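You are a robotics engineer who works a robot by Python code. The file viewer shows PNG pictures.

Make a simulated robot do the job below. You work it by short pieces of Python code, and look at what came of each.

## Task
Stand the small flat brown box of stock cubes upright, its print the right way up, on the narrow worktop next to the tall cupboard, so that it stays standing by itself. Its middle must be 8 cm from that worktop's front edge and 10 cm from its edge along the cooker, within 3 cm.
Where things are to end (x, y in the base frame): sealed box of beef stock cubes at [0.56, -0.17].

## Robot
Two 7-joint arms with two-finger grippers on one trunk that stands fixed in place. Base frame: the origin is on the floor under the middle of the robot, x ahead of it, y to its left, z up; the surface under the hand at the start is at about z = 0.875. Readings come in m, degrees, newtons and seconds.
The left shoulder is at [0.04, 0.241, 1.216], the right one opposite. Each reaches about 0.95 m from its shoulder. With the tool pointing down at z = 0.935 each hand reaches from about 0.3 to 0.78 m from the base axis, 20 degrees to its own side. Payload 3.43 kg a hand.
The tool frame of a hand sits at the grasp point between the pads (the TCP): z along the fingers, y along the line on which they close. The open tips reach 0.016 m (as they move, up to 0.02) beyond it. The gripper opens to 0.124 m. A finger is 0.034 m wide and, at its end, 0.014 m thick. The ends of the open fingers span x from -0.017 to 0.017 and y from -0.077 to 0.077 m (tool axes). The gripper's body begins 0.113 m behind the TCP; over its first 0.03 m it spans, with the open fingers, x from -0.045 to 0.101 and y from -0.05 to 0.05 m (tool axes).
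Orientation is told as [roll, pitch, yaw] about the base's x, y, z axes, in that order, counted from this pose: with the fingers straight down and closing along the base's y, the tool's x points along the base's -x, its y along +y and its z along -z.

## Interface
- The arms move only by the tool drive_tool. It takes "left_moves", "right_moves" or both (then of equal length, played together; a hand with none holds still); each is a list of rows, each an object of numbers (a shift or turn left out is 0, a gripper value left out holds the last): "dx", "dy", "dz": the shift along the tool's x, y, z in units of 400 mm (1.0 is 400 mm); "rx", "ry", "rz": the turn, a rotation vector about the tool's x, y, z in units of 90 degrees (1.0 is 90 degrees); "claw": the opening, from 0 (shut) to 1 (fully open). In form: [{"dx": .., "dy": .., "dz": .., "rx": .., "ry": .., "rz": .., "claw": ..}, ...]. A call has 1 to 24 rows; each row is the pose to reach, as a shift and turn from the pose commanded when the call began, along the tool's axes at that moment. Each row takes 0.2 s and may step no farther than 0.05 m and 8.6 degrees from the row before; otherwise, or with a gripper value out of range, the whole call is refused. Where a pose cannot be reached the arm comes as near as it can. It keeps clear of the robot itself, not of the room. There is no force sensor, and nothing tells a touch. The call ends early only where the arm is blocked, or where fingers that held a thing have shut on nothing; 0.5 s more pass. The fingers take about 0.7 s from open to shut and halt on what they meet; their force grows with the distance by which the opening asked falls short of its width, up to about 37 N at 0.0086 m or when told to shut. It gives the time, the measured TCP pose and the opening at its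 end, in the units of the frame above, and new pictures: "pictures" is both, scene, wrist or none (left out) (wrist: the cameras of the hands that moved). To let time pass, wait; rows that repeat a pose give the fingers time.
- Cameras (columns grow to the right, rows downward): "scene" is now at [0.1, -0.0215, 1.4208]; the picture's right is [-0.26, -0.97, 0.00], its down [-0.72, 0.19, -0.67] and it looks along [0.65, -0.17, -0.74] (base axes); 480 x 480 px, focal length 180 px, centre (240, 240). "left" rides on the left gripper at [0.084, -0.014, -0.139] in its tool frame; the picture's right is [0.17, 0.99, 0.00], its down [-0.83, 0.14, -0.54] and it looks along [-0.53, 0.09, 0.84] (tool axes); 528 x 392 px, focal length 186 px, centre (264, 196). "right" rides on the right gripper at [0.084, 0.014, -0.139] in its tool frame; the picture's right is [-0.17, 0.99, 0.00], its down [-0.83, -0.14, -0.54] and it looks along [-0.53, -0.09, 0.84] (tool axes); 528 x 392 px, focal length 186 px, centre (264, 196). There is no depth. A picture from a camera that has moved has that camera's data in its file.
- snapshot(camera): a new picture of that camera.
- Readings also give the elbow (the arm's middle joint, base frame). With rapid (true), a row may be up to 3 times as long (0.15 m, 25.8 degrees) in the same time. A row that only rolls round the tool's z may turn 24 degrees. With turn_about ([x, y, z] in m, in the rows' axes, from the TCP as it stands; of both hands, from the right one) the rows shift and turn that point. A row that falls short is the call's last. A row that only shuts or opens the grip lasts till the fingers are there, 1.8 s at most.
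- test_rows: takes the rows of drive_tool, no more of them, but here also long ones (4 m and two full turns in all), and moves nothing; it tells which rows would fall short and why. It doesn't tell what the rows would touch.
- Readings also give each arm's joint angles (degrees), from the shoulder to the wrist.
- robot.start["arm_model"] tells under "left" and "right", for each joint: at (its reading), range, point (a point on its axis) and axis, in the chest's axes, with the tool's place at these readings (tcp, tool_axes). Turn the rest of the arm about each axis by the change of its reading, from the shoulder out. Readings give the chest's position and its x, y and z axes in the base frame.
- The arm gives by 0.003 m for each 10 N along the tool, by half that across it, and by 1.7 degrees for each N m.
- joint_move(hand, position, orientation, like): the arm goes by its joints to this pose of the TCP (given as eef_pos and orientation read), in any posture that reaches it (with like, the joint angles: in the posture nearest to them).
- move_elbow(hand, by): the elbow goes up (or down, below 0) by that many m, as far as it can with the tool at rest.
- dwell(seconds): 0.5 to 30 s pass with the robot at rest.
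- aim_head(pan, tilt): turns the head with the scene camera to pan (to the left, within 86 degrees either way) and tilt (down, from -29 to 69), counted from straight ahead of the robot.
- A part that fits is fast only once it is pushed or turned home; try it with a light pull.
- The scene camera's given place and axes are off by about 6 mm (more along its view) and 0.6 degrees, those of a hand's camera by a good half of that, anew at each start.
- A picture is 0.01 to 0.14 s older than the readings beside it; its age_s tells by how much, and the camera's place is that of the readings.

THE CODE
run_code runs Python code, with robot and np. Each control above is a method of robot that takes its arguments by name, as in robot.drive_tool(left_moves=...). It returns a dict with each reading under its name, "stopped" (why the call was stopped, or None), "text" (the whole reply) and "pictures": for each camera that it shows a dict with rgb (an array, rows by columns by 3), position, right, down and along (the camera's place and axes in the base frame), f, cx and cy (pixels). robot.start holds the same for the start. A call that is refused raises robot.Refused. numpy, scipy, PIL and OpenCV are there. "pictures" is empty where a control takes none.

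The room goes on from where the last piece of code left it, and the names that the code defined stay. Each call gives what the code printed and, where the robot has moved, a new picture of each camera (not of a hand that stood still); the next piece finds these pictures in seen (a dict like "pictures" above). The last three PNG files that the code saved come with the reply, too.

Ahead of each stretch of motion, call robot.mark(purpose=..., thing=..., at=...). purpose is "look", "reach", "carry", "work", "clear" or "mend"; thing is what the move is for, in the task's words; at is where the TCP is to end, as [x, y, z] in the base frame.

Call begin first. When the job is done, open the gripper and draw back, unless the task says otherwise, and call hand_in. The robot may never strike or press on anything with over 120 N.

Request:
begin()

```text
The code runs in /workdir/runs/start0.
time: 0.0
left_eef_pos: [0.3371, 0.0496, 1.1585]
left_orientation: [-0.1, 0.0, -20.3]
left_opening: 0.1238
left_joint angles: [114.4, 27.0, -81.6, 120.8, -100.1, 116.4, -142.5]
left_elbow: [0.347, 0.3806, 1.3612]
right_eef_pos: [0.441, -0.502, 1.1451]
right_orientation: [0.0, 0.0, -20.4]
right_opening: 0.1239
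right_joint angles: [97.0, -12.3, 70.3, 97.4, 24.5, 141.9, 56.9]
right_elbow: [0.4009, -0.1929, 1.2715]
chest position: [-0.0001, -0.0009, 1.2156]
chest axes: [[1.0, 0.0, 0.0], [0.0, 1.0, 0.0], [0.0, 0.0, 1.0]]
head pan, tilt: [-15.1, 47.9]
at 0 s; pictures: scene, right, left
```

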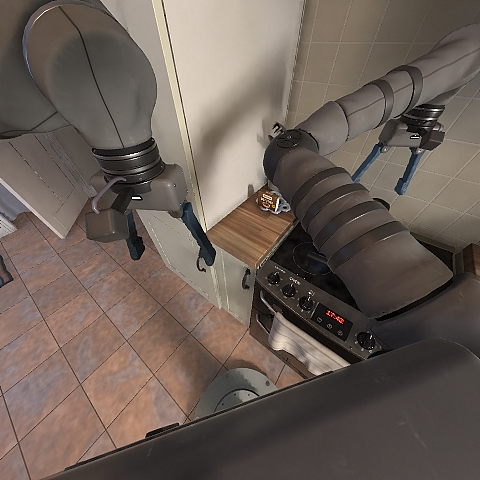

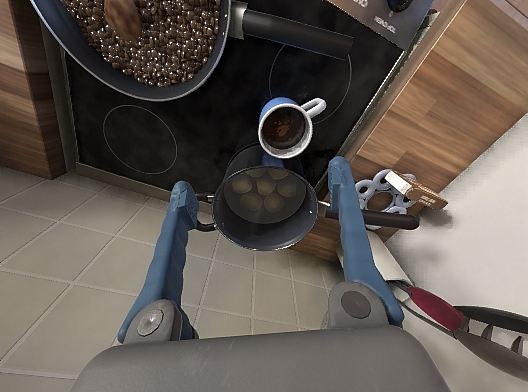

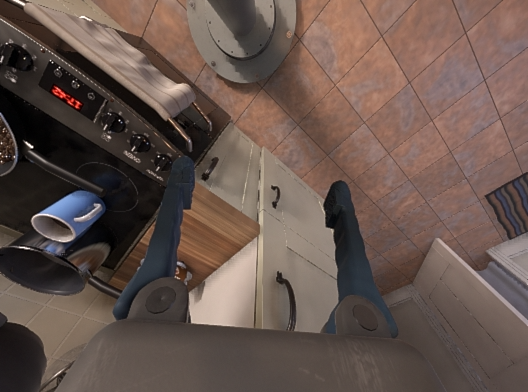

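```python
from PIL import Image
import cv2
S=robot.start
print({k:v for k,v in S.items() if k not in('pictures','text')})
for k,p in S['pictures'].items():
    print(k,{a:b for a,b in p.items() if a!='rgb'})
def crop(p,box,s,name):
    im=Image.fromarray(p['rgb'] if isinstance(p,dict) else p).crop(box)
    im=im.resize((im.width*s,im.height*s),Image.BICUBIC); im.save(name)
crop(S['pictures']['scene'],(190,140,350,300),6,'a.png')
crop(S['pictures']['right'],(330,120,490,280),6,'b.png')
crop(S['pictures']['left'],(100,150,290,330),5,'c.png')
```

```text
{'stopped': None, 'time': 0.0, 'left_eef_pos': [0.3371, 0.0496, 1.1585], 'left_orientation': [-0.1, 0.0, -20.3], 'left_opening': 0.1238, 'left_joint angles': [114.4, 27.0, -81.6, 120.8, -100.1, 116.4, -142.5], 'left_elbow': [0.347, 0.3806, 1.3612], 'right_eef_pos': [0.441, -0.502, 1.1451], 'right_orientation': [0.0, 0.0, -20.4], 'right_opening': 0.1239, 'right_joint angles': [97.0, -12.3, 70.3, 97.4, 24.5, 141.9, 56.9], 'right_elbow': [0.4009, -0.1929, 1.2715], 'chest position': [-0.0001, -0.0009, 1.2156], 'chest axes': [[1.0, 0.0, 0.0], [0.0, 1.0, 0.0], [0.0, 0.0, 1.0]], 'head pan, tilt': [-15.1, 47.9], 'arm_model': {'left': {'at': [114.42, 27.04, -81.63, 120.8, -100.09, 116.39, -142.52], 'range': [[-66.0, 170.0], [-23.0, 147.0], [-147.0, 147.0], [2.0, 144.0], [-164.0, 164.0], [-164.0, 164.0], [-172.0, 172.0]], 'point': [[0.04, 0.1683, 0.0], [0.04, 0.2412, 0.0], [0.1291, 0.2912, 0.0405], [0.348, 0.3802, 0.1448], [0.3631, 0.273, 0.1688], [0.337, 0.049, 0.1881], [0.337, 0.0489, 0.1331]], 'axis': [[0.0, -1.0, 0.0], [-0.4134, 0.0, 0.9106], [-0.811, -0.4546, -0.3682], [0.4692, -0.1296, -0.8735], [0.1151, 0.9897, -0.085], [0.7328, 0.4629, 0.4986], [0.001, 0.0018, 1.0]], 'slides': [False, False, False, False, False, False, False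], 'tcp': [0.3368, 0.0486, -0.0569], 'tool_axes': [[-0.9381, 0.3465, 0.0003], [0.3465, 0.9381, -0.002], [-0.001, -0.0018, -1.0]]}, 'right': {'at': [97.02, -12.27, 70.27, 97.43, 24.55, 141.93, 56.91], 'range': [[-66.0, 170.0], [-23.0, 147.0], [-147.0, 147.0], [2.0, 144.0], [-164.0, 164.0], [-164.0, 164.0], [-172.0, 172.0]], 'point': [[0.04, -0.1684, 0.0], [0.04, -0.2413, 0.0], [0.1466, -0.2179, 0.0131], [0.4001, -0.1922, 0.0549], [0.4341, -0.2893, 0.0964], [0.441, -0.5019, 0.1735], [0.441, -0.502, 0.1185]], 'axis': [[0.0, -1.0, 0.0], [0.1222, 0.0, -0.9925], [0.9699, 0.2125, 0.1194], [0.1862, -0.3298, -0.9255], [0.0305, -0.9396, 0.341], [0.5152, -0.6967, -0.4991], [0.0008, -0.0009, -1.0]], 'slides': [False, False, False, False, False, False, False], 'tcp': [0.4412, -0.5021, -0.0715], 'tool_axes': [[-0.9371, 0.3491, -0.0011], [0.3491, 0.9371, -0.0005], [0.0008, -0.0009, -1.0]]}}}
scene {'position': array([ 0.1   , -0.0215,  1.4208]), 'right': array([-0.2598, -0.9657,  0.    ]), 'down': array([-0.7167,  0.1928, -0.6702]), 'along': array([ 0.6472, -0.1741, -0.7421]), 'f': 180.3, 'cx': 240.0, 'cy': 240.0, 'age_s': 0.033}
right {'position': array([ 0.3675, -0.4603,  1.2839]), 'right': array([ 0.5002,  0.866 , -0.001 ]), 'down': array([ 0.729 , -0.4204,  0.5402]), 'along': array([ 0.4674, -0.2708, -0.8415]), 'f': 186.1, 'cx': 264.0, 'cy': 196.0, 'age_s': 0.024}
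left {'position': array([0.2542, 0.0646, 1.2989]), 'right': array([ 0.1853,  0.9827, -0.0015]), 'down': array([ 0.8284, -0.1554,  0.5381]), 'along': array([ 0.5286, -0.101 , -0.8429]), 'f': 186.1, 'cx': 264.0, 'cy': 196.0, 'age_s': 0.044}
at 0 s; pictures: a.png, b.png, c.png
```

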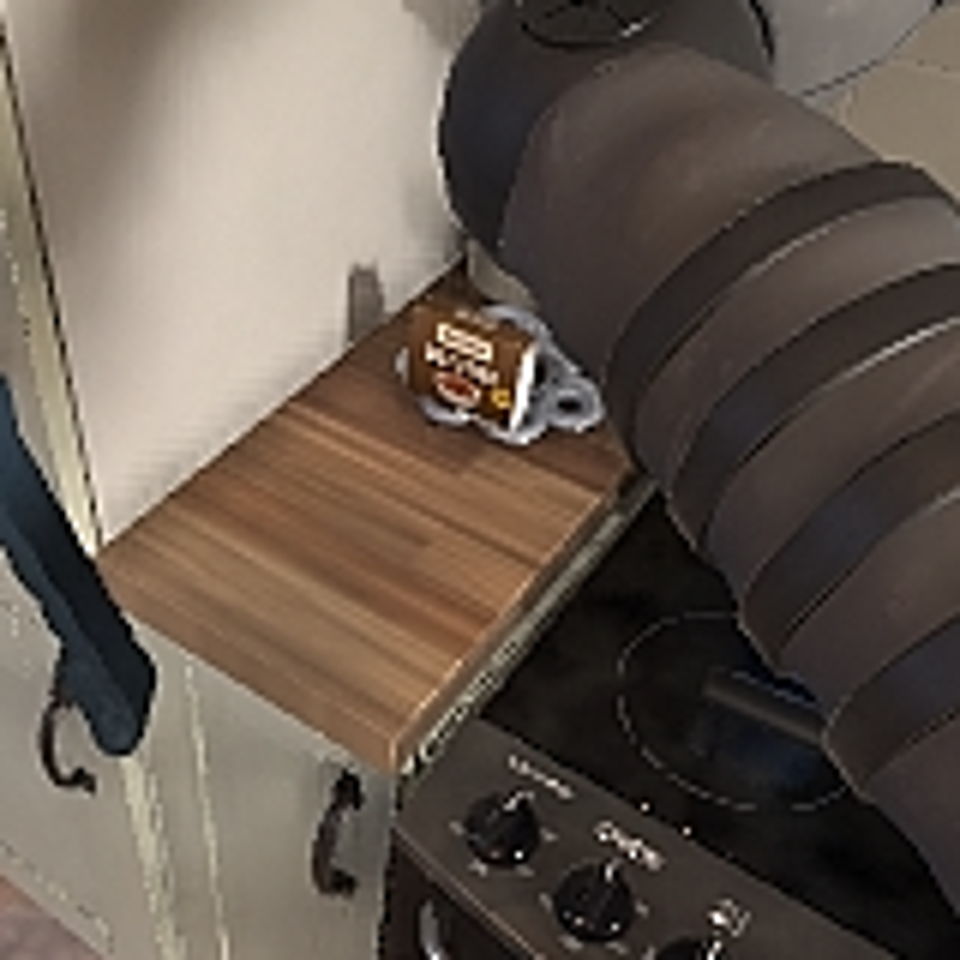

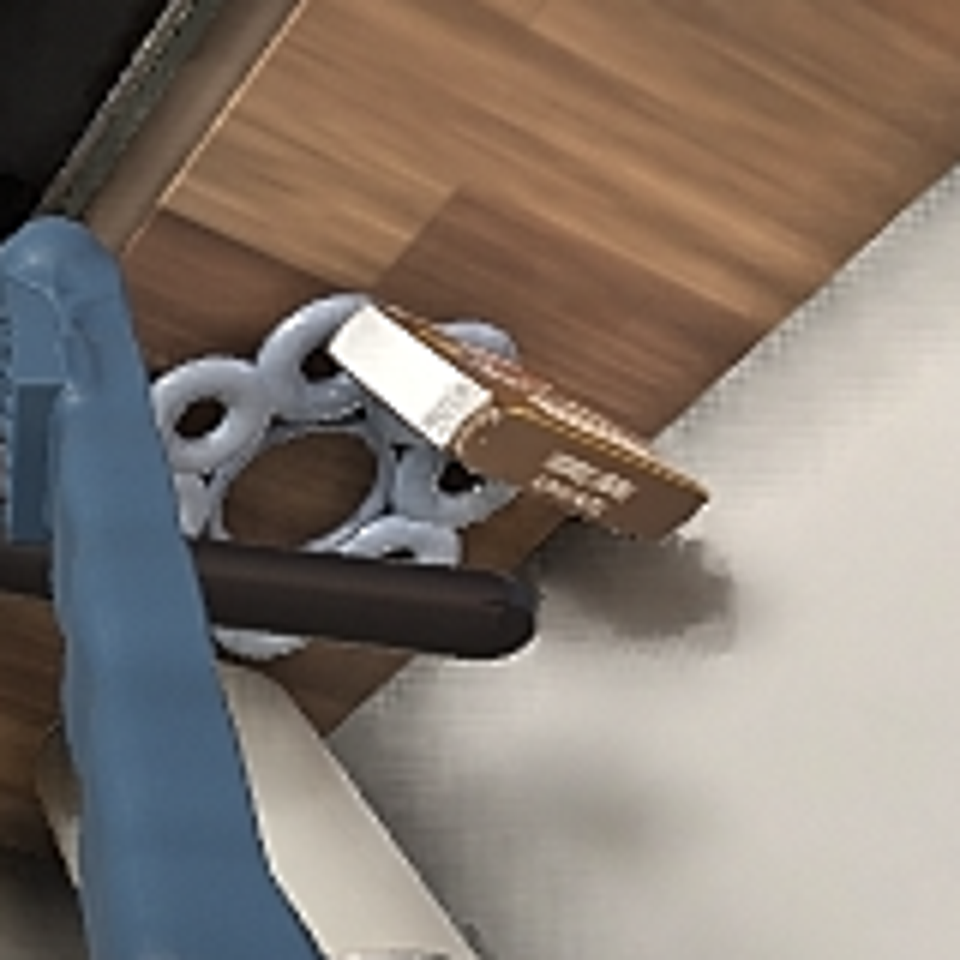

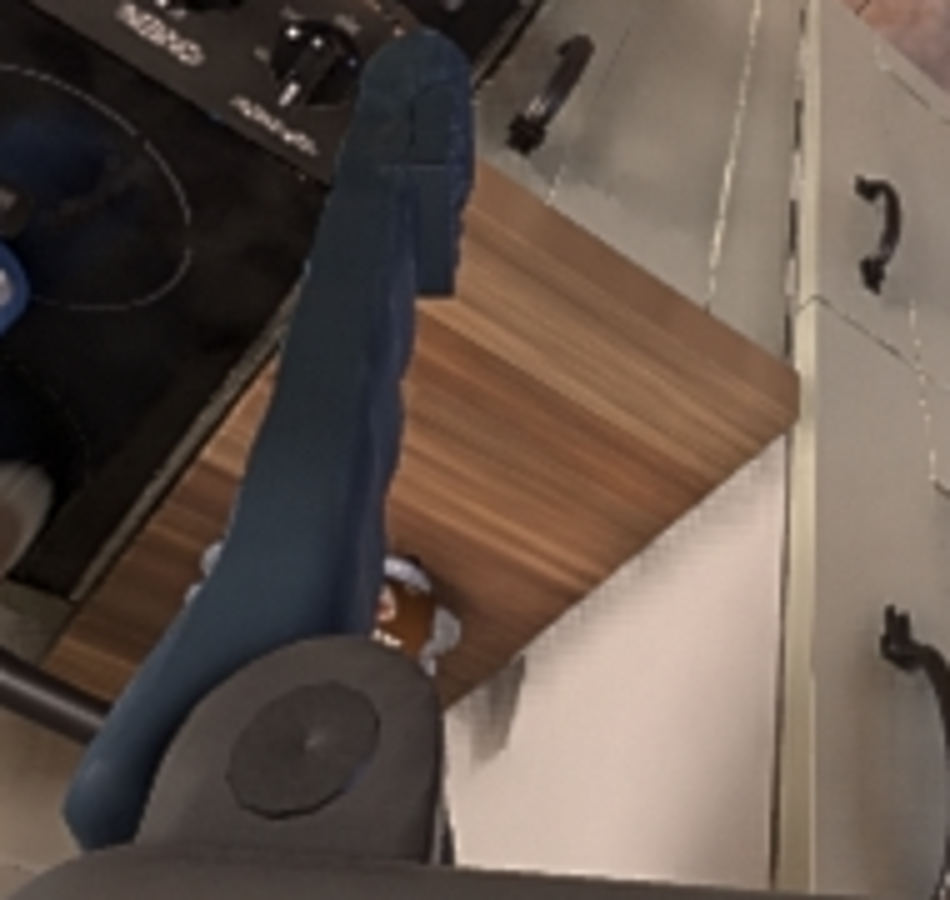

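```python
P0=S['pictures']
def ray(p,u,v):
    d=np.array(p['along'])+np.array(p['right'])*(u-p['cx'])/p['f']+np.array(p['down'])*(v-p['cy'])/p['f']
    return np.array(p['position']),d/np.linalg.norm(d)
def onz(p,u,v,z):
    o,d=ray(p,u,v); return o+d*(z-o[2])/d[2]
def tri(*obs):
    A=np.zeros((3,3));b=np.zeros(3);rs=[ray(*o) for o in obs]
    for o,d in rs:
        M=np.eye(3)-np.outer(d,d);A+=M;b+=M@o
    x=np.linalg.solve(A,b)
    return x.round(4),[round(float(np.linalg.norm(np.cross(x-o,d))),4) for o,d in rs]
def proj(p,X):
    d=np.array(X)-p['position'];z=d@p['along']
    return np.array([p['cx']+p['f']*(d@p['right'])/z,p['cy']+p['f']*(d@p['down'])/z]).T
sc=lambda u,v:(P0['scene'],190+u/6,140+v/6)
rc=lambda u,v:(P0['right'],330+u/6,120+v/6)
lc=lambda u,v:(P0['left'],100+u/5,150+v/5)
print('box top front right',tri(sc(530,348),rc(495,398)))
print('box bottom front right',tri(sc(510,428),rc(368,303)))
print('box top front left',tri(sc(415,308),rc(712,492)))
print('worktop front left',tri(sc(98,553),lc(797,420)))
for z in(.875,.9,.91):
    print(z,onz(*sc(398,738),z),onz(*sc(98,553),z),onz(*sc(633,468),z),onz(*sc(465,255),z),onz(*rc(305,0),z),onz(*rc(155,210),z),onz(*rc(960,160),z),onz(*rc(330,735),z))
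for k in ('scene','right','left'):
    ims=[robot.snapshot(camera=k)['pictures'][k]['rgb'].astype(float) for i in range(6)]
    P0[k]['avg']=np.mean(ims,0).round().astype(np.uint8)
crop(P0['scene']['avg'],(245,180,305,230),16,'a.png')
crop(P0['right']['avg'],(264,0,528,392),3,'b.png')
crop(P0['scene']['avg'],(0,0,480,480),2,'c.png')
```

```text
box top front right (array([ 0.6317, -0.3196,  1.0085]), [0.0014, 0.0014])
box bottom front right (array([ 0.6349, -0.3175,  0.9407]), [0.0013, 0.0013])
box top front left (array([ 0.7025, -0.2653,  1.0045]), [0.0004, 0.0004])
worktop front left (array([ 0.6412, -0.0231,  0.8898]), [0.0001, 0.0001])
0.875 [ 0.45101256 -0.17779403  0.875     ] [ 0.65641525 -0.0231499   0.875     ] [ 0.64113506 -0.43055663  0.875     ] [ 0.96373093 -0.41701299  0.875     ] [ 0.55361455 -0.28925128  0.875     ] [ 0.60306184 -0.35428561  0.875     ] [ 0.73313259 -0.09022022  0.875     ] [ 0.93113309 -0.35204641  0.875     ]
0.9 [ 0.43493467 -0.17063509  0.9       ] [ 0.63092903 -0.02307433  0.9       ] [ 0.61634874 -0.41182007  0.9       ] [ 0.92416832 -0.39889678  0.9       ] [ 0.54223558 -0.29970914  0.9       ] [ 0.58865967 -0.36076729  0.9       ] [ 0.71077795 -0.11284677  0.9       ] [ 0.89667276 -0.358665    0.9       ]
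0.91 [ 0.42850351 -0.16777151  0.91      ] [ 0.62073454 -0.0230441   0.91      ] [ 0.60643421 -0.40432545  0.91      ] [ 0.90834327 -0.3916503   0.91      ] [ 0.53768399 -0.30389228  0.91      ] [ 0.5828988  -0.36335996  0.91      ] [ 0.70183609 -0.12189738  0.91      ] [ 0.88288863 -0.36131243  0.91      ]
at 0 s; pictures: a.png, b.png, c.png
```

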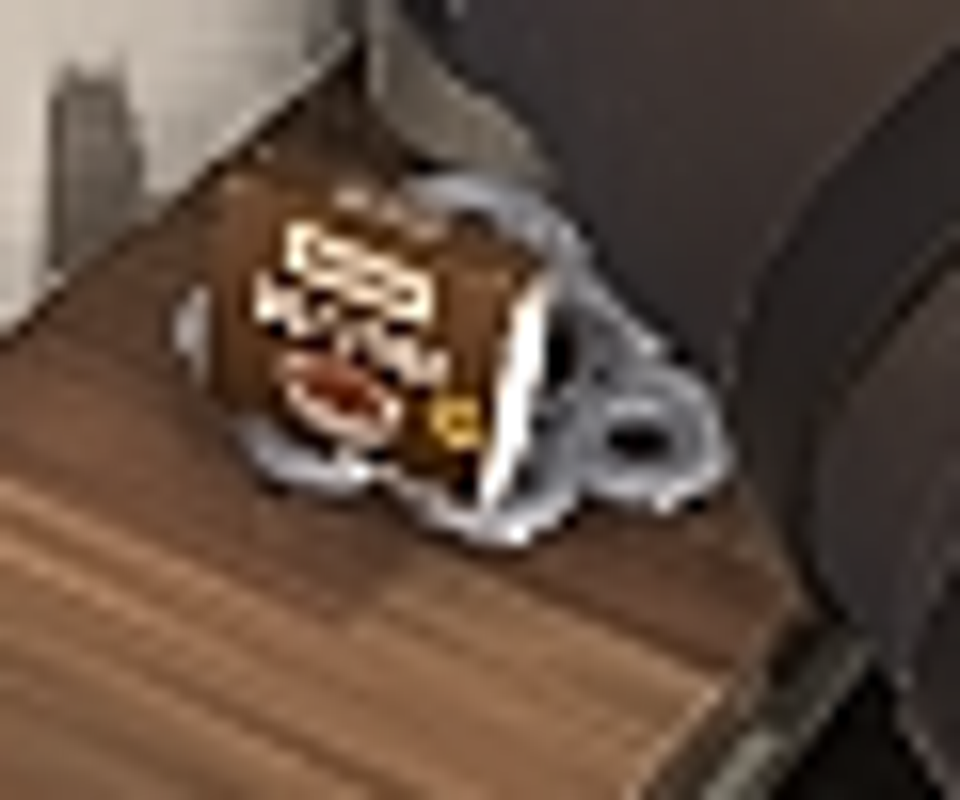

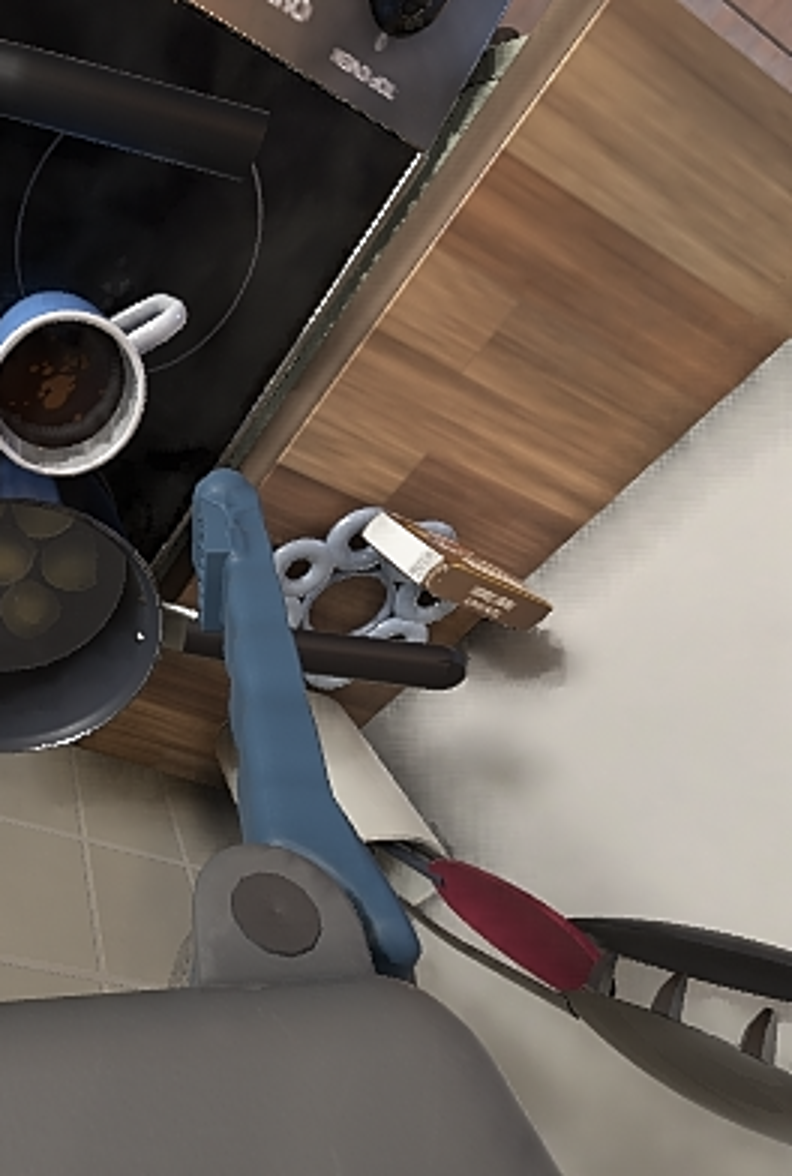

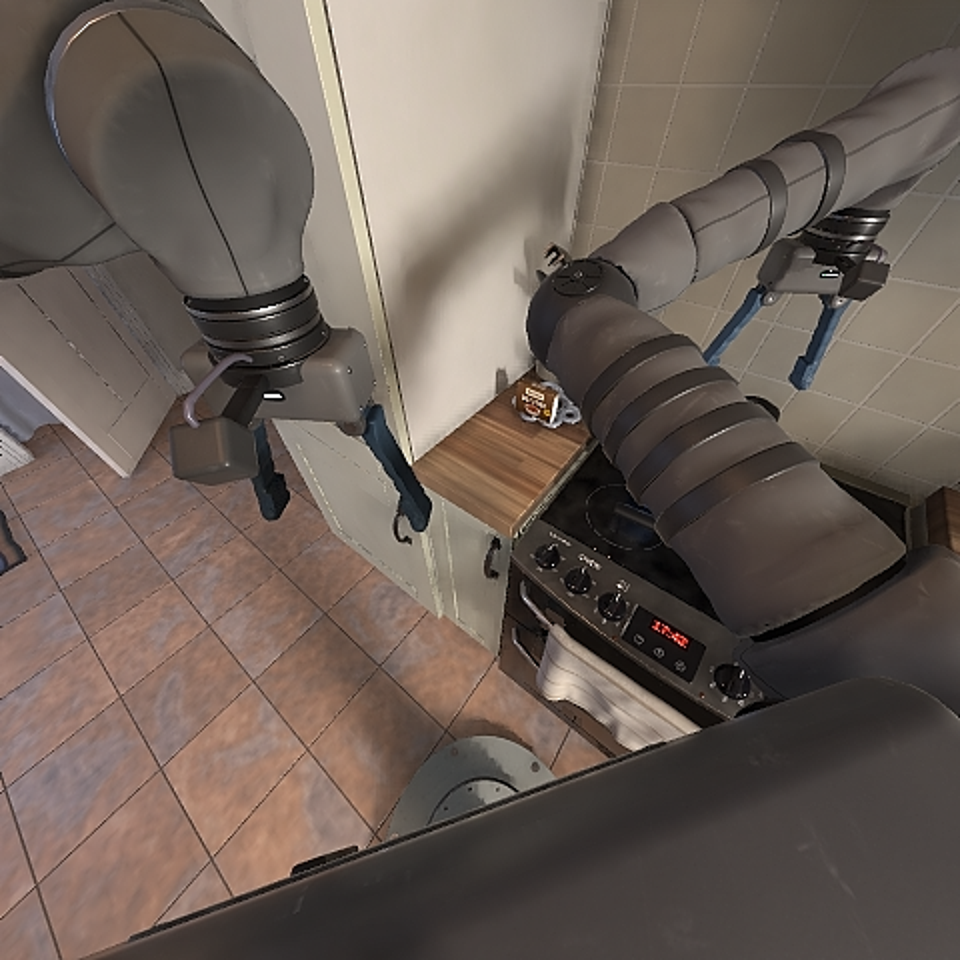

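```python
s16=lambda u,v:(P0['scene'],245+u/16,180+v/16)
r3=lambda u,v:(P0['right'],264+u/3,v/3)
print('plank',tri(s16(345,625),rc(460,188)), tri(s16(725,680),rc(160,208)))
print('front right corner',tri(sc(398,738),r3(612,-2)))
for z in(.91,.92,.93):
    print(z)
    for n,o in dict(FRs=sc(398,738),FLs=sc(98,553),FLl=lc(797,420),Rs=sc(633,468),Ws=sc(465,255),Wl=lc(445,708),Rl=lc(45,662),Rr1=rc(305,0),Rr2=rc(155,210),Rr0=r3(608,0),Wr1=rc(960,160),Wr2=rc(330,735),Fr=r3(680,0),Fr2=r3(792,90)).items(): print(' ',n,onz(*o,z).round(3))
crop(P0['left']['avg'],(0,130,280,392),4,'c.png')
crop(P0['right']['avg'],(375,160,460,220),14,'b.png')
```

```text
plank (array([ 0.6197, -0.276 ,  0.9217]), [0.0003, 0.0003]) (array([ 0.5777, -0.3641,  0.919 ]), [0.0002, 0.0002])
front right corner (array([ 0.4299, -0.1666,  0.912 ]), [0.0024, 0.0024])
0.91
  FRs [ 0.429 -0.168  0.91 ]
  FLs [ 0.621 -0.023  0.91 ]
  FLl [ 0.622 -0.019  0.91 ]
  Rs [ 0.606 -0.404  0.91 ]
  Ws [ 0.908 -0.392  0.91 ]
  Wl [ 0.859 -0.332  0.91 ]
  Rl [ 0.753 -0.587  0.91 ]
  Rr1 [ 0.538 -0.304  0.91 ]
  Rr2 [ 0.583 -0.363  0.91 ]
  Rr0 [ 0.432 -0.165  0.91 ]
  Wr1 [ 0.702 -0.122  0.91 ]
  Wr2 [ 0.883 -0.361  0.91 ]
  Fr [ 0.449 -0.135  0.91 ]
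  Fr2 [ 0.516 -0.084  0.91 ]
0.92
  FRs [ 0.422 -0.165  0.92 ]
  FLs [ 0.611 -0.023  0.92 ]
  FLl [ 0.613 -0.017  0.92 ]
  Rs [ 0.597 -0.397  0.92 ]
  Ws [ 0.893 -0.384  0.92 ]
  Wl [ 0.843 -0.322  0.92 ]
  Rl [ 0.74 -0.57  0.92]
  Rr1 [ 0.533 -0.308  0.92 ]
  Rr2 [ 0.577 -0.366  0.92 ]
  Rr0 [ 0.43  -0.173  0.92 ]
  Wr1 [ 0.693 -0.131  0.92 ]
  Wr2 [ 0.869 -0.364  0.92 ]
  Fr [ 0.447 -0.144  0.92 ]
  Fr2 [ 0.512 -0.094  0.92 ]
0.93
  FRs [ 0.416 -0.162  0.93 ]
  FLs [ 0.6   -0.023  0.93 ]
  FLl [ 0.603 -0.014  0.93 ]
  Rs [ 0.587 -0.389  0.93 ]
  Ws [ 0.877 -0.377  0.93 ]
  Wl [ 0.828 -0.311  0.93 ]
  Rl [ 0.727 -0.554  0.93 ]
  Rr1 [ 0.529 -0.312  0.93 ]
  Rr2 [ 0.571 -0.369  0.93 ]
  Rr0 [ 0.429 -0.181  0.93 ]
  Wr1 [ 0.684 -0.14   0.93 ]
  Wr2 [ 0.855 -0.367  0.93 ]
  Fr [ 0.445 -0.153  0.93 ]
  Fr2 [ 0.508 -0.104  0.93 ]
at 0 s; pictures: c.png, b.png
```

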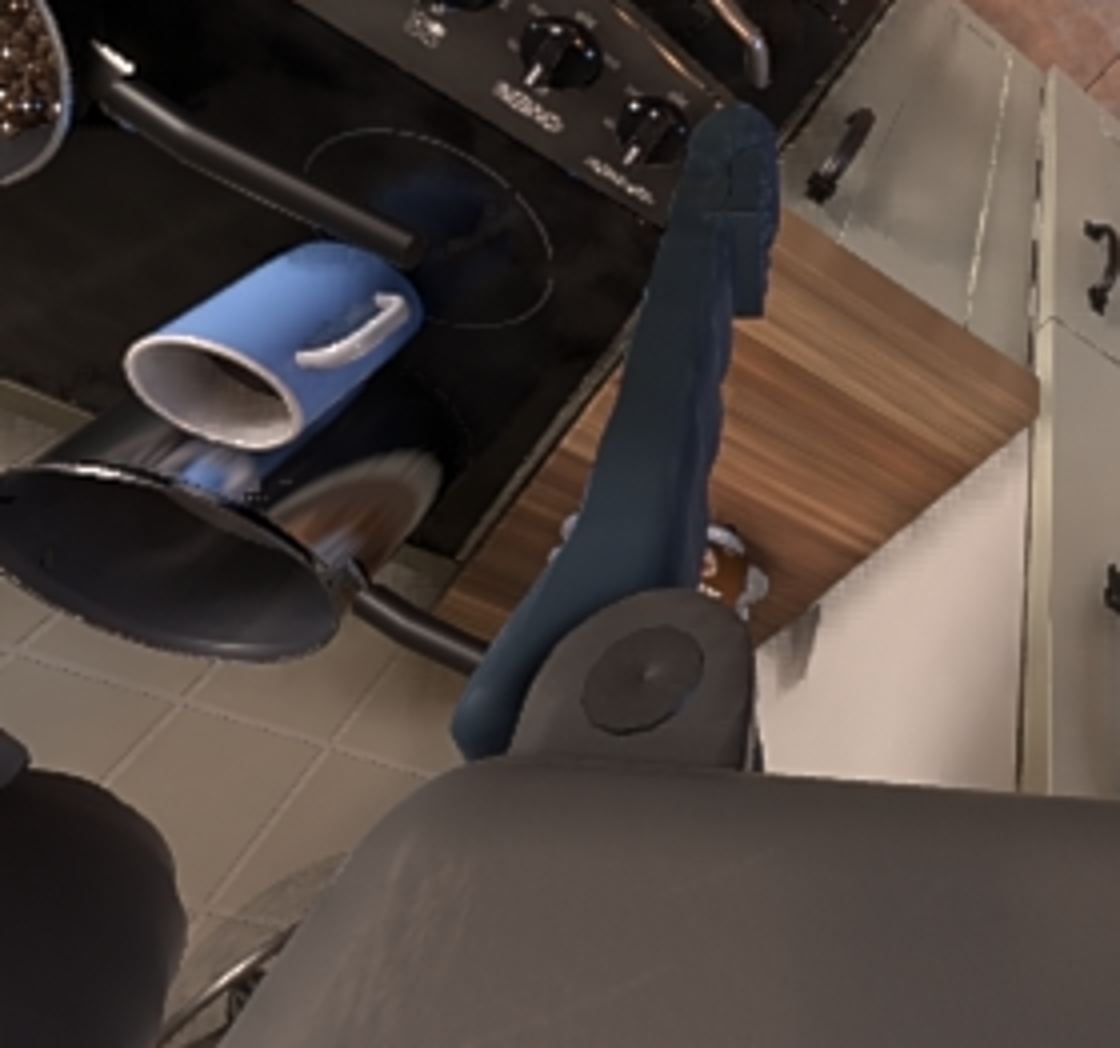

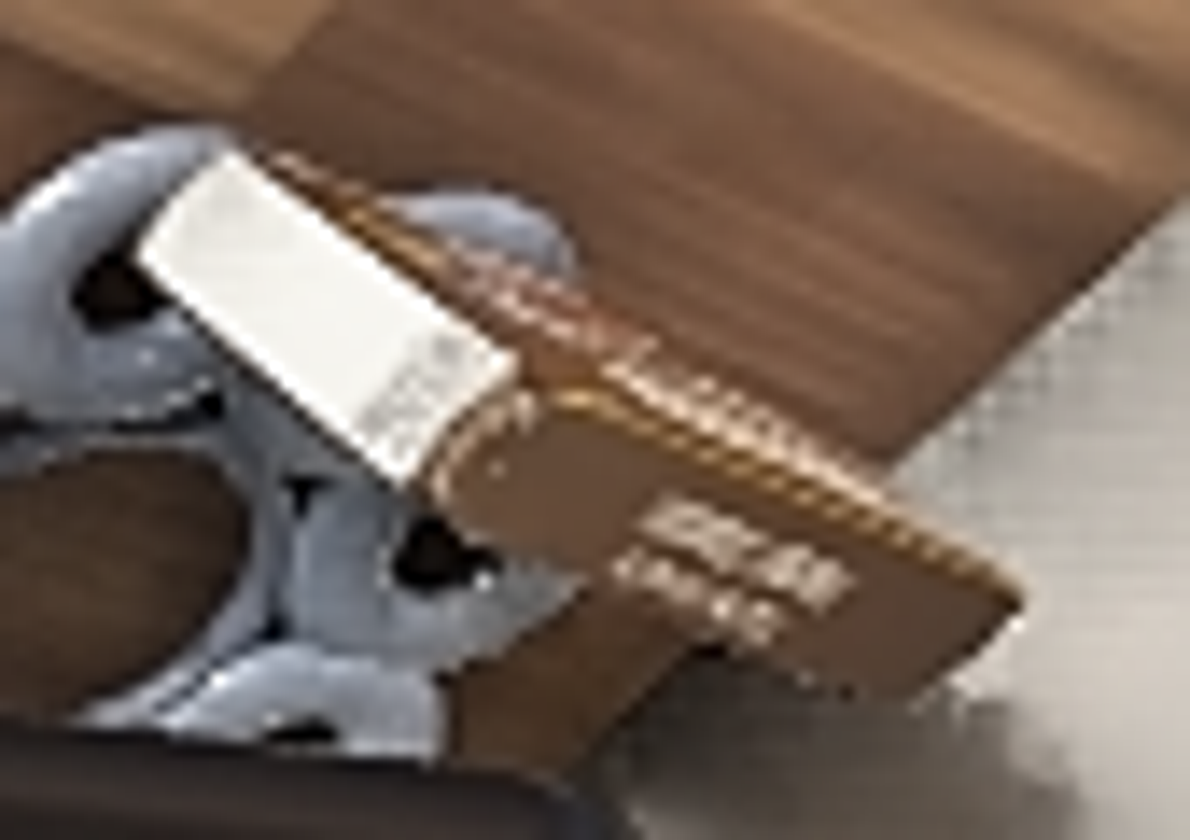

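```python
from scipy.spatial.transform import Rotation as Rot, Slerp
l4=lambda u,v:(P0['left'],u/4,130+v/4)
r14=lambda u,v:(P0['right'],375+u/14,160+v/14)
C=np.array([.427,-.167,0]);n=np.array([.604,-.797,0]);l=np.array([.797,.604,0])
W=lambda X:np.array([(X-C)@n,(X-C)@l,X[2]]).round(3)
hb=tri(l4(362,598),r3(187,635));print('handle base',hb,W(hb[0]))
for z in (.98,1.0,1.02,1.04,1.06): print('tip',z,W(onz(*rc(535,610),z)),W(onz(*rc(490,572),z)))
for z in (1.0,1.007,1.014):
    print(z,[W(onz(*r14(*q),z)) for q in((525,372),(1030,590),(915,712),(420,492))])
print('spoon',tri((P0['scene'],277,128),r3(780,1020)))
for z in (1.1,1.15,1.2): print(z,W(onz(*r3(780,950),z)),W(onz(*r3(590,930),z)),W(onz(P0['scene'],272,128,z)))
R0=np.diag([-1.,1,-1])
def Rof(rpy): return Rot.from_euler('xyz',rpy,degrees=True).as_matrix()@R0
print(Rof(S['right_orientation']).T.round(3))
def rows_from(p0,Ra,poses):
    out=[]
    for p,Rb,c in poses:
        d=Ra.T@(np.array(p)-p0)/.4; r=Rot.from_matrix(Ra.T@Rb).as_rotvec(degrees=True)/90
        row=dict(dx=d[0],dy=d[1],dz=d[2],rx=r[0],ry=r[1],rz=r[2]); row={k:float(v) for k,v in row.items()}
        if c is not None: row['claw']=float(c)
        out.append(row)
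    return out
cur_p=np.array(S['right_eef_pos']);cur_R=Rof(S['right_orientation'])
Rg=Rof([0,0,37.2])
print(robot.test_rows(right_moves=rows_from(cur_p,cur_R,[([.66,-.295,1.08],Rg,.5),([.674,-.301,.985],Rg,.5),([.66,-.28,1.03],Rg,.5),([.557,-.17,1.0],Rg,.5),([.557,-.17,.965],Rg,.5),([.55,-.18,1.1],Rg,.5)]))['text'])
crop(P0['scene']['avg'],(240,100,320,180),10,'a.png')
```

```text
handle base (array([ 0.6097, -0.466 ,  1.0062]), [0.0004, 0.0004]) [ 0.349 -0.035  1.006]
tip 0.98 [0.309 0.18  0.98 ] [0.302 0.152 0.98 ]
tip 1.0 [0.302 0.154 1.   ] [0.296 0.127 1.   ]
tip 1.02 [0.295 0.127 1.02 ] [0.289 0.102 1.02 ]
tip 1.04 [0.287 0.1   1.04 ] [0.282 0.078 1.04 ]
tip 1.06 [0.28  0.074 1.06 ] [0.275 0.053 1.06 ]
1.0 [array([0.247, 0.078, 1.   ]), array([0.246, 0.166, 1.   ]), array([0.266, 0.169, 1.   ]), array([0.265, 0.08 , 1.   ])]
1.007 [array([0.245, 0.071, 1.007]), array([0.244, 0.156, 1.007]), array([0.264, 0.159, 1.007]), array([0.264, 0.072, 1.007])]
1.014 [array([0.244, 0.063, 1.014]), array([0.243, 0.147, 1.014]), array([0.263, 0.15 , 1.014]), array([0.262, 0.065, 1.014])]
spoon (array([ 0.7464, -0.3282,  1.2044]), [0.0132, 0.0132])
1.1 [0.369 0.413 1.1  ] [0.4   0.273 1.1  ] [0.674 0.372 1.1  ]
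1.15 [0.322 0.24  1.15 ] [0.345 0.137 1.15 ] [0.52  0.287 1.15 ]
1.2 [0.276 0.066 1.2  ] [0.29  0.002 1.2  ] [0.366 0.202 1.2  ]
[[-0.937  0.349  0.   ]
 [ 0.349  0.937  0.   ]
 [ 0.     0.    -1.   ]]
right hand would fall short: row 4, 5, 6 (row 4: joint 2, 6 at its end (1 is at the shoulder); short by 0.125 m and 0.0 degrees; another posture of the arm reaches the last pose)
at 0 s; pictures: scene, a.png
```

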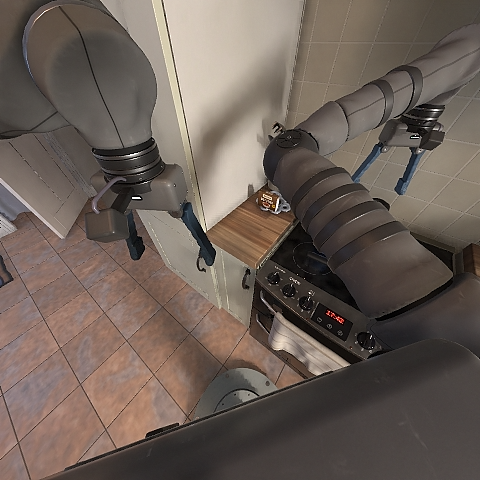

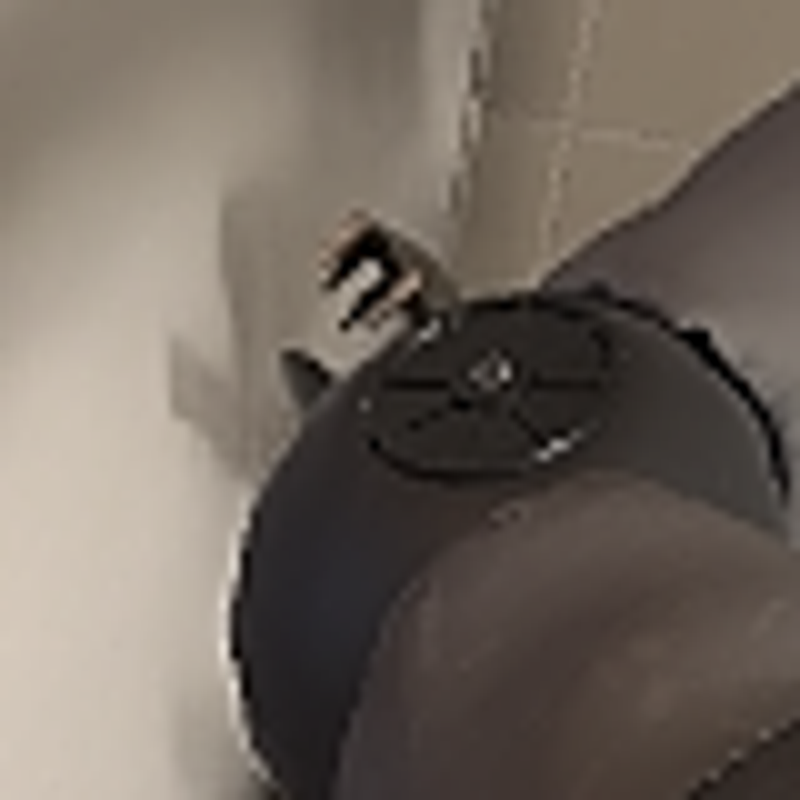

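```python
from scipy.optimize import least_squares
AM=S['arm_model']['right'];CH=np.array(S['chest position'])
def fk(q,am=AM):
    T=np.eye(4);pts=[]
    for i in range(7):
        p=np.array(am['point'][i]);a=np.array(am['axis'][i]);a=a/np.linalg.norm(a)
        pts.append(T[:3,:3]@p+T[:3,3]+CH)
        R=Rot.from_rotvec(a*np.radians(q[i]-am['at'][i])).as_matrix()
        M=np.eye(4);M[:3,:3]=R;M[:3,3]=p-R@p;T=T@M
    return T[:3,:3]@np.array(am['tcp'])+T[:3,3]+CH,T[:3,:3]@np.array(am['tool_axes']).T,np.array(pts)
lo,hi=np.array(AM['range']).T
def ik(p,R,q0,w=1e-5,fix=None):
    def f(q):
        a,B,_=fk(q);r=[a-p,.3*Rot.from_matrix(R.T@B).as_rotvec(),w*(q-q0)]
        if fix: r.append([1e-2*(q[fix[0]]-fix[1])])
        return np.concatenate(r)
    s=least_squares(f,np.clip(q0,lo+.1,hi-.1),bounds=(lo,hi));return s.x,np.linalg.norm(s.fun[:6])
def Rt(t,yaw=-52.8): return Rof([0,-t,yaw])
print(Rt(30).T.round(2))
q0=np.array(S['right_joint angles'])
G=np.array([.673,-.301,.975]);Pp=np.array([.557,-.17,.957])
for t in (15,25,35,45):
    R=Rt(t);pre=G-.1*R[:,2]
    poses=[(pre+[0,0,.05],R,1),(pre,R,1),(G,R,1),(G+[0,0,.02]-.02*n,R,1),(Pp+[0,0,.03],R,1),(Pp,R,1),(Pp-.1*R[:,2],R,1)]
    print(t,robot.test_rows(right_moves=rows_from(cur_p,cur_R,poses))['text'])
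R=Rt(30)
for nm,p in(('G',G),('P',Pp)):
    q=q0.copy()
    for j3 in range(140,-141,-20):
        best=None
        for seed in (q,q0,np.array([60,10,j3,80,0,60,0.]),np.array([120,10,j3,80,90,100,100.]),np.array([60,10,j3,80,-90,100,-60.])):
            x,e=ik(p,R,seed,fix=(2,j3))
            if e<1e-3 and x[5]>0: best=x;break
        if best is not None: q=best;print(nm,q.round(),fk(q)[2][3].round(2))
```

```text
[[-0.52  0.69 -0.5 ]
 [ 0.8   0.6   0.  ]
 [ 0.3  -0.4  -0.87]]
15 right hand would fall short: row 5, 6, 7 (row 5: the arm would meet the robot's body; short by 0.117 m and 0.0 degrees; another posture of the arm reaches the last pose)
25 right hand would fall short: row 1, 2, 5, 6, 7 (row 1: joint 2, 6 at its end (1 is at the shoulder); short by 0.145 m and 18.0 degrees; another posture of the arm reaches the last pose)
35 right hand would fall short: row 1, 2, 3, 4, 5, 6, 7 (row 1: the arm would meet the robot's body; short by 0.165 m and 24.0 degrees; another posture of the arm reaches the last pose)
45 right hand would fall short: row 1, 2, 3, 4, 5, 7 (row 1: the arm would meet the robot's body; short by 0.19 m and 32.0 degrees; another posture of the arm reaches the last pose)
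G [ 50. -21.  20.  84.  86. 123. 164.] [ 0.32 -0.12  1.02]
G [ 47.  -5.   0.  84.  94. 143. 164.] [ 0.33 -0.21  0.99]
G [ 50.  11. -20.  84. 109. 156. 172.] [ 0.34 -0.3   1.01]
G [  58.   24.  -40.   84.  138.  150. -166.] [ 0.34 -0.37  1.05]
G [  93.   35. -100.   84. -150.  108. -111.] [ 0.36 -0.43  1.23]
G [ 106.   32. -120.   84. -132.   93. -100.] [ 0.36 -0.41  1.29]
G [ 117.   24. -140.   84. -112.   76.  -92.] [ 0.36 -0.37  1.35]
P [  92.   28. -100.  105. -157.  125.  -94.] [ 0.38 -0.39  1.22]
P [ 108.   22. -120.  105. -133.  102.  -77.] [ 0.38 -0.36  1.31]
P [ 122.   11. -140.  105. -110.   76.  -65.] [ 0.36 -0.29  1.39]
at 0 s; pictures: scene
```

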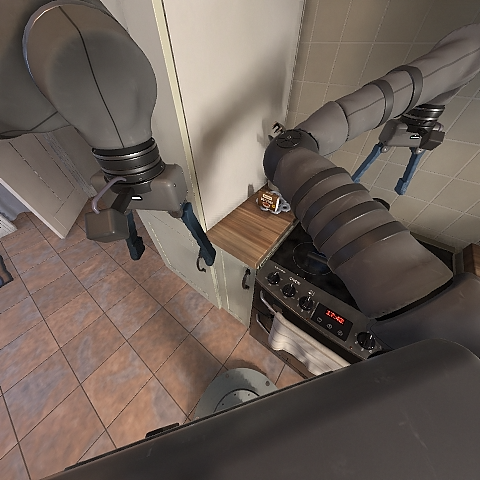

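```python
AL=S['arm_model']['left']
Lp=np.array(S['left_eef_pos']);LR=Rof(S['left_orientation']);ql=np.array(S['left_joint angles'])
def ikl(p,R,q0,w=1e-5):
    def f(q):
        a,B,_=fk(q,AL);return np.concatenate([a-p,.3*Rot.from_matrix(R.T@B).as_rotvec(),w*(q-q0)])
    s=least_squares(f,np.clip(q0,lo+.1,hi-.1),bounds=(lo,hi));return s.x,np.linalg.norm(s.fun[:6])
def interp(p0,Ra,p1,Rb,N,c=None,ease=False):
    sl=Slerp([0,1],Rot.from_matrix([Ra,Rb]));out=[]
    for i in range(1,N+1):
        s=i/N
        if ease: s=.5*s+.5*(3*s*s-2*s**3)
        out.append((p0+(p1-p0)*s,sl(min(s,1)).as_matrix(),c))
    return out
for t in (35,40,45,50,55,60):
    R=Rt(t);pre=G-.1*R[:,2]
    poses=interp(Lp,LR,pre,R,10,1)+[(G,R,1),(G+[0,0,.02]-.02*n,R,1),(Pp+[0,0,.03],R,1),(Pp,R,1),(Pp-.1*R[:,2],R,1)]
    print(t,robot.test_rows(left_moves=rows_from(Lp,LR,poses))['text'])
    if t in(45,55):
        q=ql
        for p,R,_ in poses:
            q,e=ikl(p,R,q);pts=fk(q,AL)[2];print('  ',q.round(),round(e,4),pts[3].round(2),W(pts[3]),W(pts[5]))
print(proj(P0['scene'],fk(ql,AL)[2][4:]),proj(P0['scene'],fk(q0)[2][3:]))
```

```text
35 left hand would fall short: row 10, 11, 12, 13 (row 10: joint 7 at its end (1 is at the shoulder); short by 0.028 m and 3.0 degrees; another posture of the arm reaches the last pose)
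40 left hand would fall short: row 11, 12 (row 11: joint 7 at its end (1 is at the shoulder); short by 0.059 m and 0.0 degrees; another posture of the arm reaches the last pose)
45 left hand would fall short: row 11 (row 11: joint 7 at its end (1 is at the shoulder); short by 0.007 m and 0.0 degrees; another posture of the arm reaches the last pose)
   [ 113.   25.  -83.  118. -104.  112. -144.] 0.0 [0.36 0.36 1.35] [-0.466  0.266  1.353] [-0.205  0.06   1.391]
   [ 111.   22.  -84.  115. -108.  107. -146.] 0.0 [0.37 0.35 1.34] [-0.447  0.263  1.344] [-0.183  0.062  1.378]
   [ 109.   19.  -85.  112. -112.  102. -147.] 0.0 [0.38 0.33 1.33] [-0.429  0.261  1.333] [-0.16   0.064  1.363]
   [ 107.   17.  -86.  109. -116.   97. -149.] 0.0 [0.38 0.32 1.32] [-0.412  0.258  1.32 ] [-0.138  0.068  1.346]
   [ 104.   14.  -87.  105. -119.   92. -151.] 0.0 [0.39 0.3  1.3 ] [-0.395  0.254  1.305] [-0.115  0.073  1.328]
   [ 101.   12.  -88.  100. -123.   86. -153.] 0.0 [0.4  0.29 1.29] [-0.378  0.25   1.288] [-0.091  0.079  1.309]
   [  98.    9.  -88.   95. -125.   80. -156.] 0.0 [0.4  0.27 1.27] [-0.362  0.243  1.269] [-0.067  0.087  1.288]
   [  95.    6.  -88.   89. -127.   74. -159.] 0.0 [0.41 0.25 1.25] [-0.345  0.235  1.249] [-0.042  0.095  1.266]
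   [  92.    3.  -88.   82. -128.   67. -163.] 0.0 [0.41 0.23 1.23] [-0.328  0.224  1.228] [-0.016  0.104  1.243]
   [  88.   -1.  -87.   74. -128.   60. -168.] 0.0 [0.41 0.21 1.21] [-0.309  0.208  1.207] [0.011 0.115 1.219]
   [  94.  -17. -115.   48.  -90.   34. -172.] 0.0035 [0.38 0.11 1.23] [-0.245  0.129  1.228] [0.079 0.112 1.147]
   [  99.  -13. -115.   56.  -92.   34. -167.] 0.0 [0.39 0.13 1.25] [-0.259  0.148  1.254] [0.062 0.115 1.168]
   [  99.   11. -109.  100. -135.   45. -134.] 0.0 [0.4  0.28 1.26] [-0.373  0.251  1.263] [-0.092  0.102  1.16 ]
   [  96.   11. -110.   99. -139.   44. -132.] 0.0 [0.4  0.28 1.24] [-0.37   0.252  1.241] [-0.092  0.102  1.13 ]
   [ 105.   21. -108.  115. -136.   49. -131.] 0.0 [0.38 0.34 1.3 ] [-0.433  0.274  1.296] [-0.163  0.102  1.201]
50 every row is in reach
55 every row is in reach
   [ 112.   25.  -83.  119. -105.  111. -143.] 0.0 [0.36 0.37 1.35] [-0.469  0.267  1.351] [-0.21   0.059  1.39 ]
   [ 110.   23.  -84.  118. -110.  106. -144.] 0.0 [0.37 0.36 1.34] [-0.453  0.267  1.34 ] [-0.193  0.06   1.374]
   [ 108.   21.  -85.  116. -115.  100. -144.] 0.0 [0.37 0.34 1.33] [-0.438  0.267  1.326] [-0.176  0.062  1.355]
   [ 105.   19.  -86.  113. -120.   95. -145.] 0.0 [0.38 0.33 1.31] [-0.424  0.266  1.31 ] [-0.158  0.065  1.335]
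   [ 102.   17.  -87.  111. -124.   89. -145.] 0.0 [0.39 0.32 1.29] [-0.41   0.265  1.292] [-0.14   0.07   1.312]
   [  99.   16.  -88.  107. -129.   82. -146.] 0.0 [0.4  0.31 1.27] [-0.397  0.263  1.271] [-0.12   0.076  1.288]
   [  95.   13.  -88.  103. -134.   75. -147.] 0.0 [0.4  0.3  1.25] [-0.384  0.259  1.248] [-0.099  0.084  1.261]
   [  91.   11.  -89.   98. -138.   68. -149.] 0.0 [0.41 0.28 1.22] [-0.37   0.253  1.224] [-0.077  0.093  1.233]
   [  87.    9.  -88.   92. -140.   60. -151.] 0.0 [0.41 0.26 1.2 ] [-0.356  0.244  1.198] [-0.053  0.103  1.204]
   [  83.    5.  -88.   84. -141.   50. -154.] 0.0 [0.4  0.24 1.17] [-0.341  0.231  1.172] [-0.027  0.115  1.173]
   [  77.   -9.  -87.   56. -132.   40. -167.] 0.0 [0.39 0.15 1.14] [-0.276  0.16   1.14 ] [0.055 0.115 1.116]
   [  79.   -5.  -87.   65. -136.   43. -162.] 0.0 [0.4  0.18 1.15] [-0.292  0.182  1.149] [0.035 0.115 1.136]
   [  75.   17.  -87.  105. -157.   57. -148.] 0.0 [0.39 0.32 1.12] [-0.413  0.262  1.122] [-0.12   0.102  1.128]
   [  72.   17.  -88.  103. -160.   55. -147.] 0.0 [0.38 0.32 1.1 ] [-0.416  0.257  1.103] [-0.12   0.102  1.098]
   [  76.   29.  -86.  121. -159.   63. -145.] 0.0 [0.37 0.39 1.14] [-0.479  0.288  1.138] [-0.202  0.102  1.155]
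60 left hand would fall short: row 14, 15 (row 14: joint 5 at its end (1 is at the shoulder); short by 0.024 m and 0.0 degrees; another posture of the arm reaches the last pose)
[[-193.61254754  107.38392764]
 [  89.393929     70.25022736]
 [ 121.07328016  139.97447785]] [[287.05431671 160.9125736 ]
 [330.43189593 125.60436753]
 [446.41137566  66.53258907]
 [423.67456096 103.71913243]]
at 0 s; pictures: scene
```

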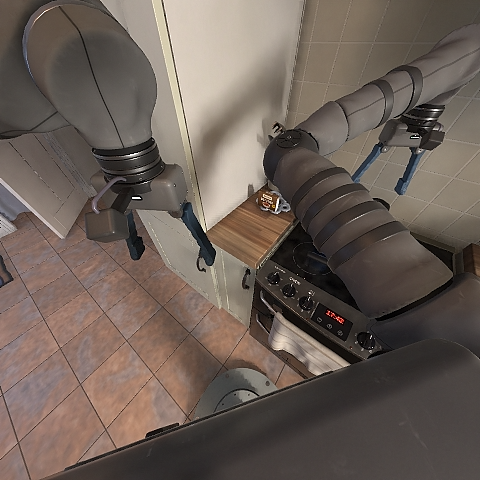

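```python
RG=Rt(52);G=np.array([.672,-.301,.98])
cmd=[Lp.copy(),LR.copy()]
def go(poses,pictures='both'):
    rows=rows_from(cmd[0],cmd[1],poses)
    t=robot.test_rows(left_moves=rows)['text']
    if 'every row' not in t: print('NOT MOVED',t);return None
    r=robot.drive_tool(left_moves=rows,pictures=pictures)
    print(r['text'])
    if r['stopped']: cmd[0]=np.array(r['left_eef_pos']);cmd[1]=Rof(r['left_orientation'])
    else: cmd[0]=np.array(poses[-1][0]);cmd[1]=poses[-1][1]
    return r
pre=G-.1*RG[:,2]
path=interp(Lp,LR,pre,RG,12,1,ease=True)
t=robot.test_rows(left_moves=rows_from(Lp,LR,path+[(G+.01*n,RG,1),(G+[0,0,.02]-.02*n,RG,1),(Pp+[0,0,.03],RG,1),(Pp,RG,1),(Pp-.1*RG[:,2],RG,1)]))['text'];print(t)
if 'every row' in t:
    robot.mark(purpose='reach',thing='box of stock cubes',at=G.tolist())
    r1=go(path)
    crop(r1['pictures']['left'],(164,100,364,280),5,'a.png')
```

```text
every row is in reach
time: 3.0
left_eef_pos: [0.6258, -0.2391, 1.0409]
left_orientation: [0.2, -51.9, -53.0]
left_opening: 0.1238
left_joint angles: [89.6, 3.7, -93.1, 81.4, -132.7, 48.5, -153.6]
left_elbow: [0.4064, 0.2335, 1.2097]
right_eef_pos: [0.4411, -0.5019, 1.1452]
right_orientation: [-0.1, 0.0, -20.4]
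right_opening: 0.1239
right_joint angles: [97.0, -12.3, 70.3, 97.4, 24.6, 141.9, 56.9]
right_elbow: [0.3978, -0.1942, 1.2691]
left joints allow a turn about the tool's z of: [120.0, -360.0]
chest position: [-0.0001, -0.0009, 1.2156]
chest axes: [[1.0, 0.0001, 0.0], [-0.0001, 1.0, 0.0], [0.0, 0.0, 1.0]]
head pan, tilt: [-15.1, 47.9]
at 3 s; pictures: scene, left, a.png
```

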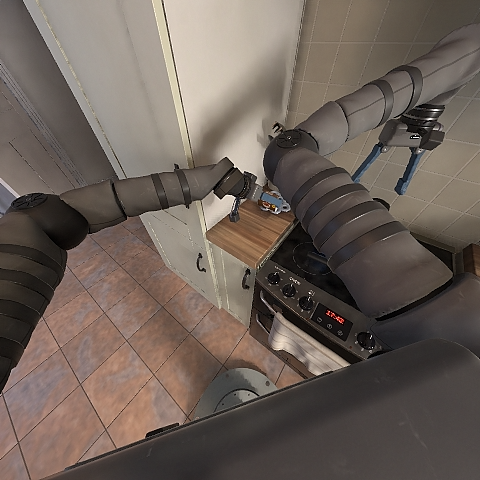

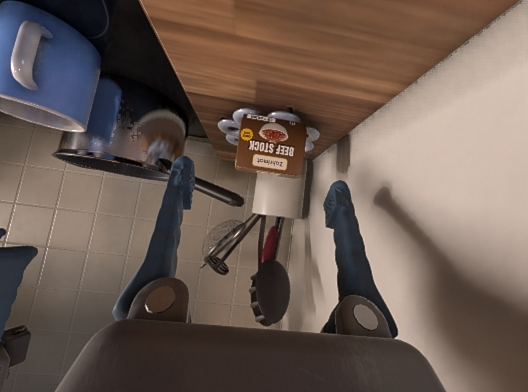

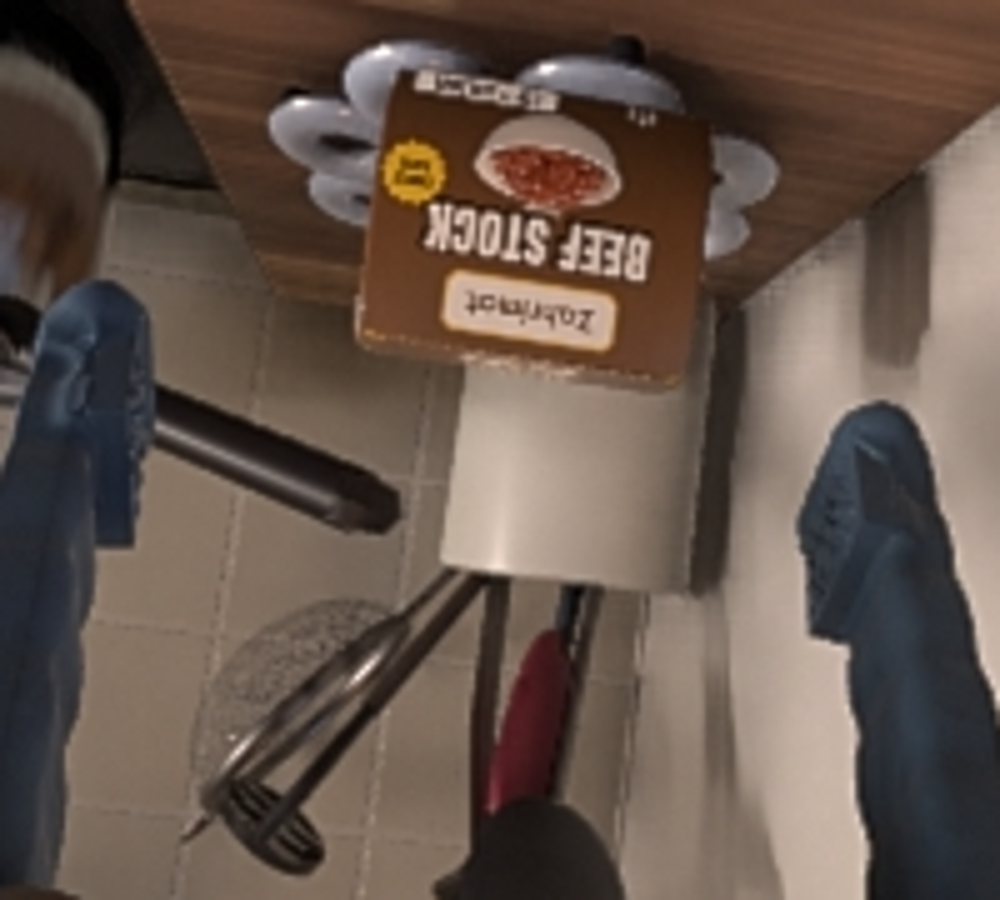

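```python
L1=r1['pictures']['left']
l5=lambda u,v:(L1,164+u/5,100+v/5)
for nm,obs in dict(TR=(l5(357,335),r14(530,378),s16(535,285)),TL=(l5(684,378),r14(1030,590),s16(222,178)),BR=(l5(400,69),r14(235,145),s16(485,515)),BL=(l5(712,118),s16(207,415)),handle=(l5(398,510),rc(535,610))).items():
    x,e=tri(*obs);print(nm,x,W(x),e, W(tri(*obs[:2])[0]))
def onplane(o,p0,nn):
    a,d=ray(*o);return a+d*((p0-a)@nn)/(d@nn)
for q in ((357,335),(684,378),(400,69),(712,118)): print(W(onplane(l5(*q),C+.245*n,n)))
print('cam',W(L1['position']))
for z in(.905,.91,.915,.92):
    print(z,[W(onz(*o,z))[:2] for o in((L1,139,0),l5(130,0),l5(275,293),l5(745,303),l5(1000,103),(L1,520,0))])
crop(L1,(100,0,528,200),3,'a.png')
```

```text
TR [ 0.6387 -0.3189  1.0056] [0.249 0.077 1.006] [0.0045, 0.0035, 0.0038] [0.247 0.079 1.004]
TL [ 0.7053 -0.2641  1.0043] [0.245 0.163 1.004] [0.0023, 0.002, 0.0008] [0.245 0.164 1.004]
BR [ 0.6391 -0.3167  0.9356] [0.247 0.079 0.936] [0.0038, 0.0021, 0.0039] [0.246 0.081 0.935]
BL [ 0.7053 -0.2649  0.9327] [0.246 0.163 0.933] [0.0034, 0.0034] [0.246 0.163 0.933]
handle [ 0.6762 -0.3369  1.0454] [0.286 0.096 1.045] [0.0017, 0.0017] [0.286 0.096 1.045]
[0.245 0.082 1.008]
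[0.245 0.165 1.006]
[0.245 0.083 0.938]
[0.245 0.165 0.936]
cam [0.017 0.101 1.062]
0.905 [array([ 0.16 , -0.006]), array([ 0.293, -0.004]), array([ 0.599, -0.003]), array([0.477, 0.257]), array([0.264, 0.256]), array([0.107, 0.256])]
0.91 [array([ 0.156, -0.002]), array([ 0.284, -0.001]), array([0.581, 0.001]), array([0.462, 0.252]), array([0.257, 0.251]), array([0.104, 0.251])]
0.915 [array([0.151, 0.001]), array([0.275, 0.003]), array([0.562, 0.004]), array([0.447, 0.247]), array([0.249, 0.246]), array([0.101, 0.246])]
0.92 [array([0.147, 0.005]), array([0.266, 0.006]), array([0.543, 0.007]), array([0.433, 0.242]), array([0.241, 0.241]), array([0.098, 0.241])]
at 3 s; pictures: a.png
```

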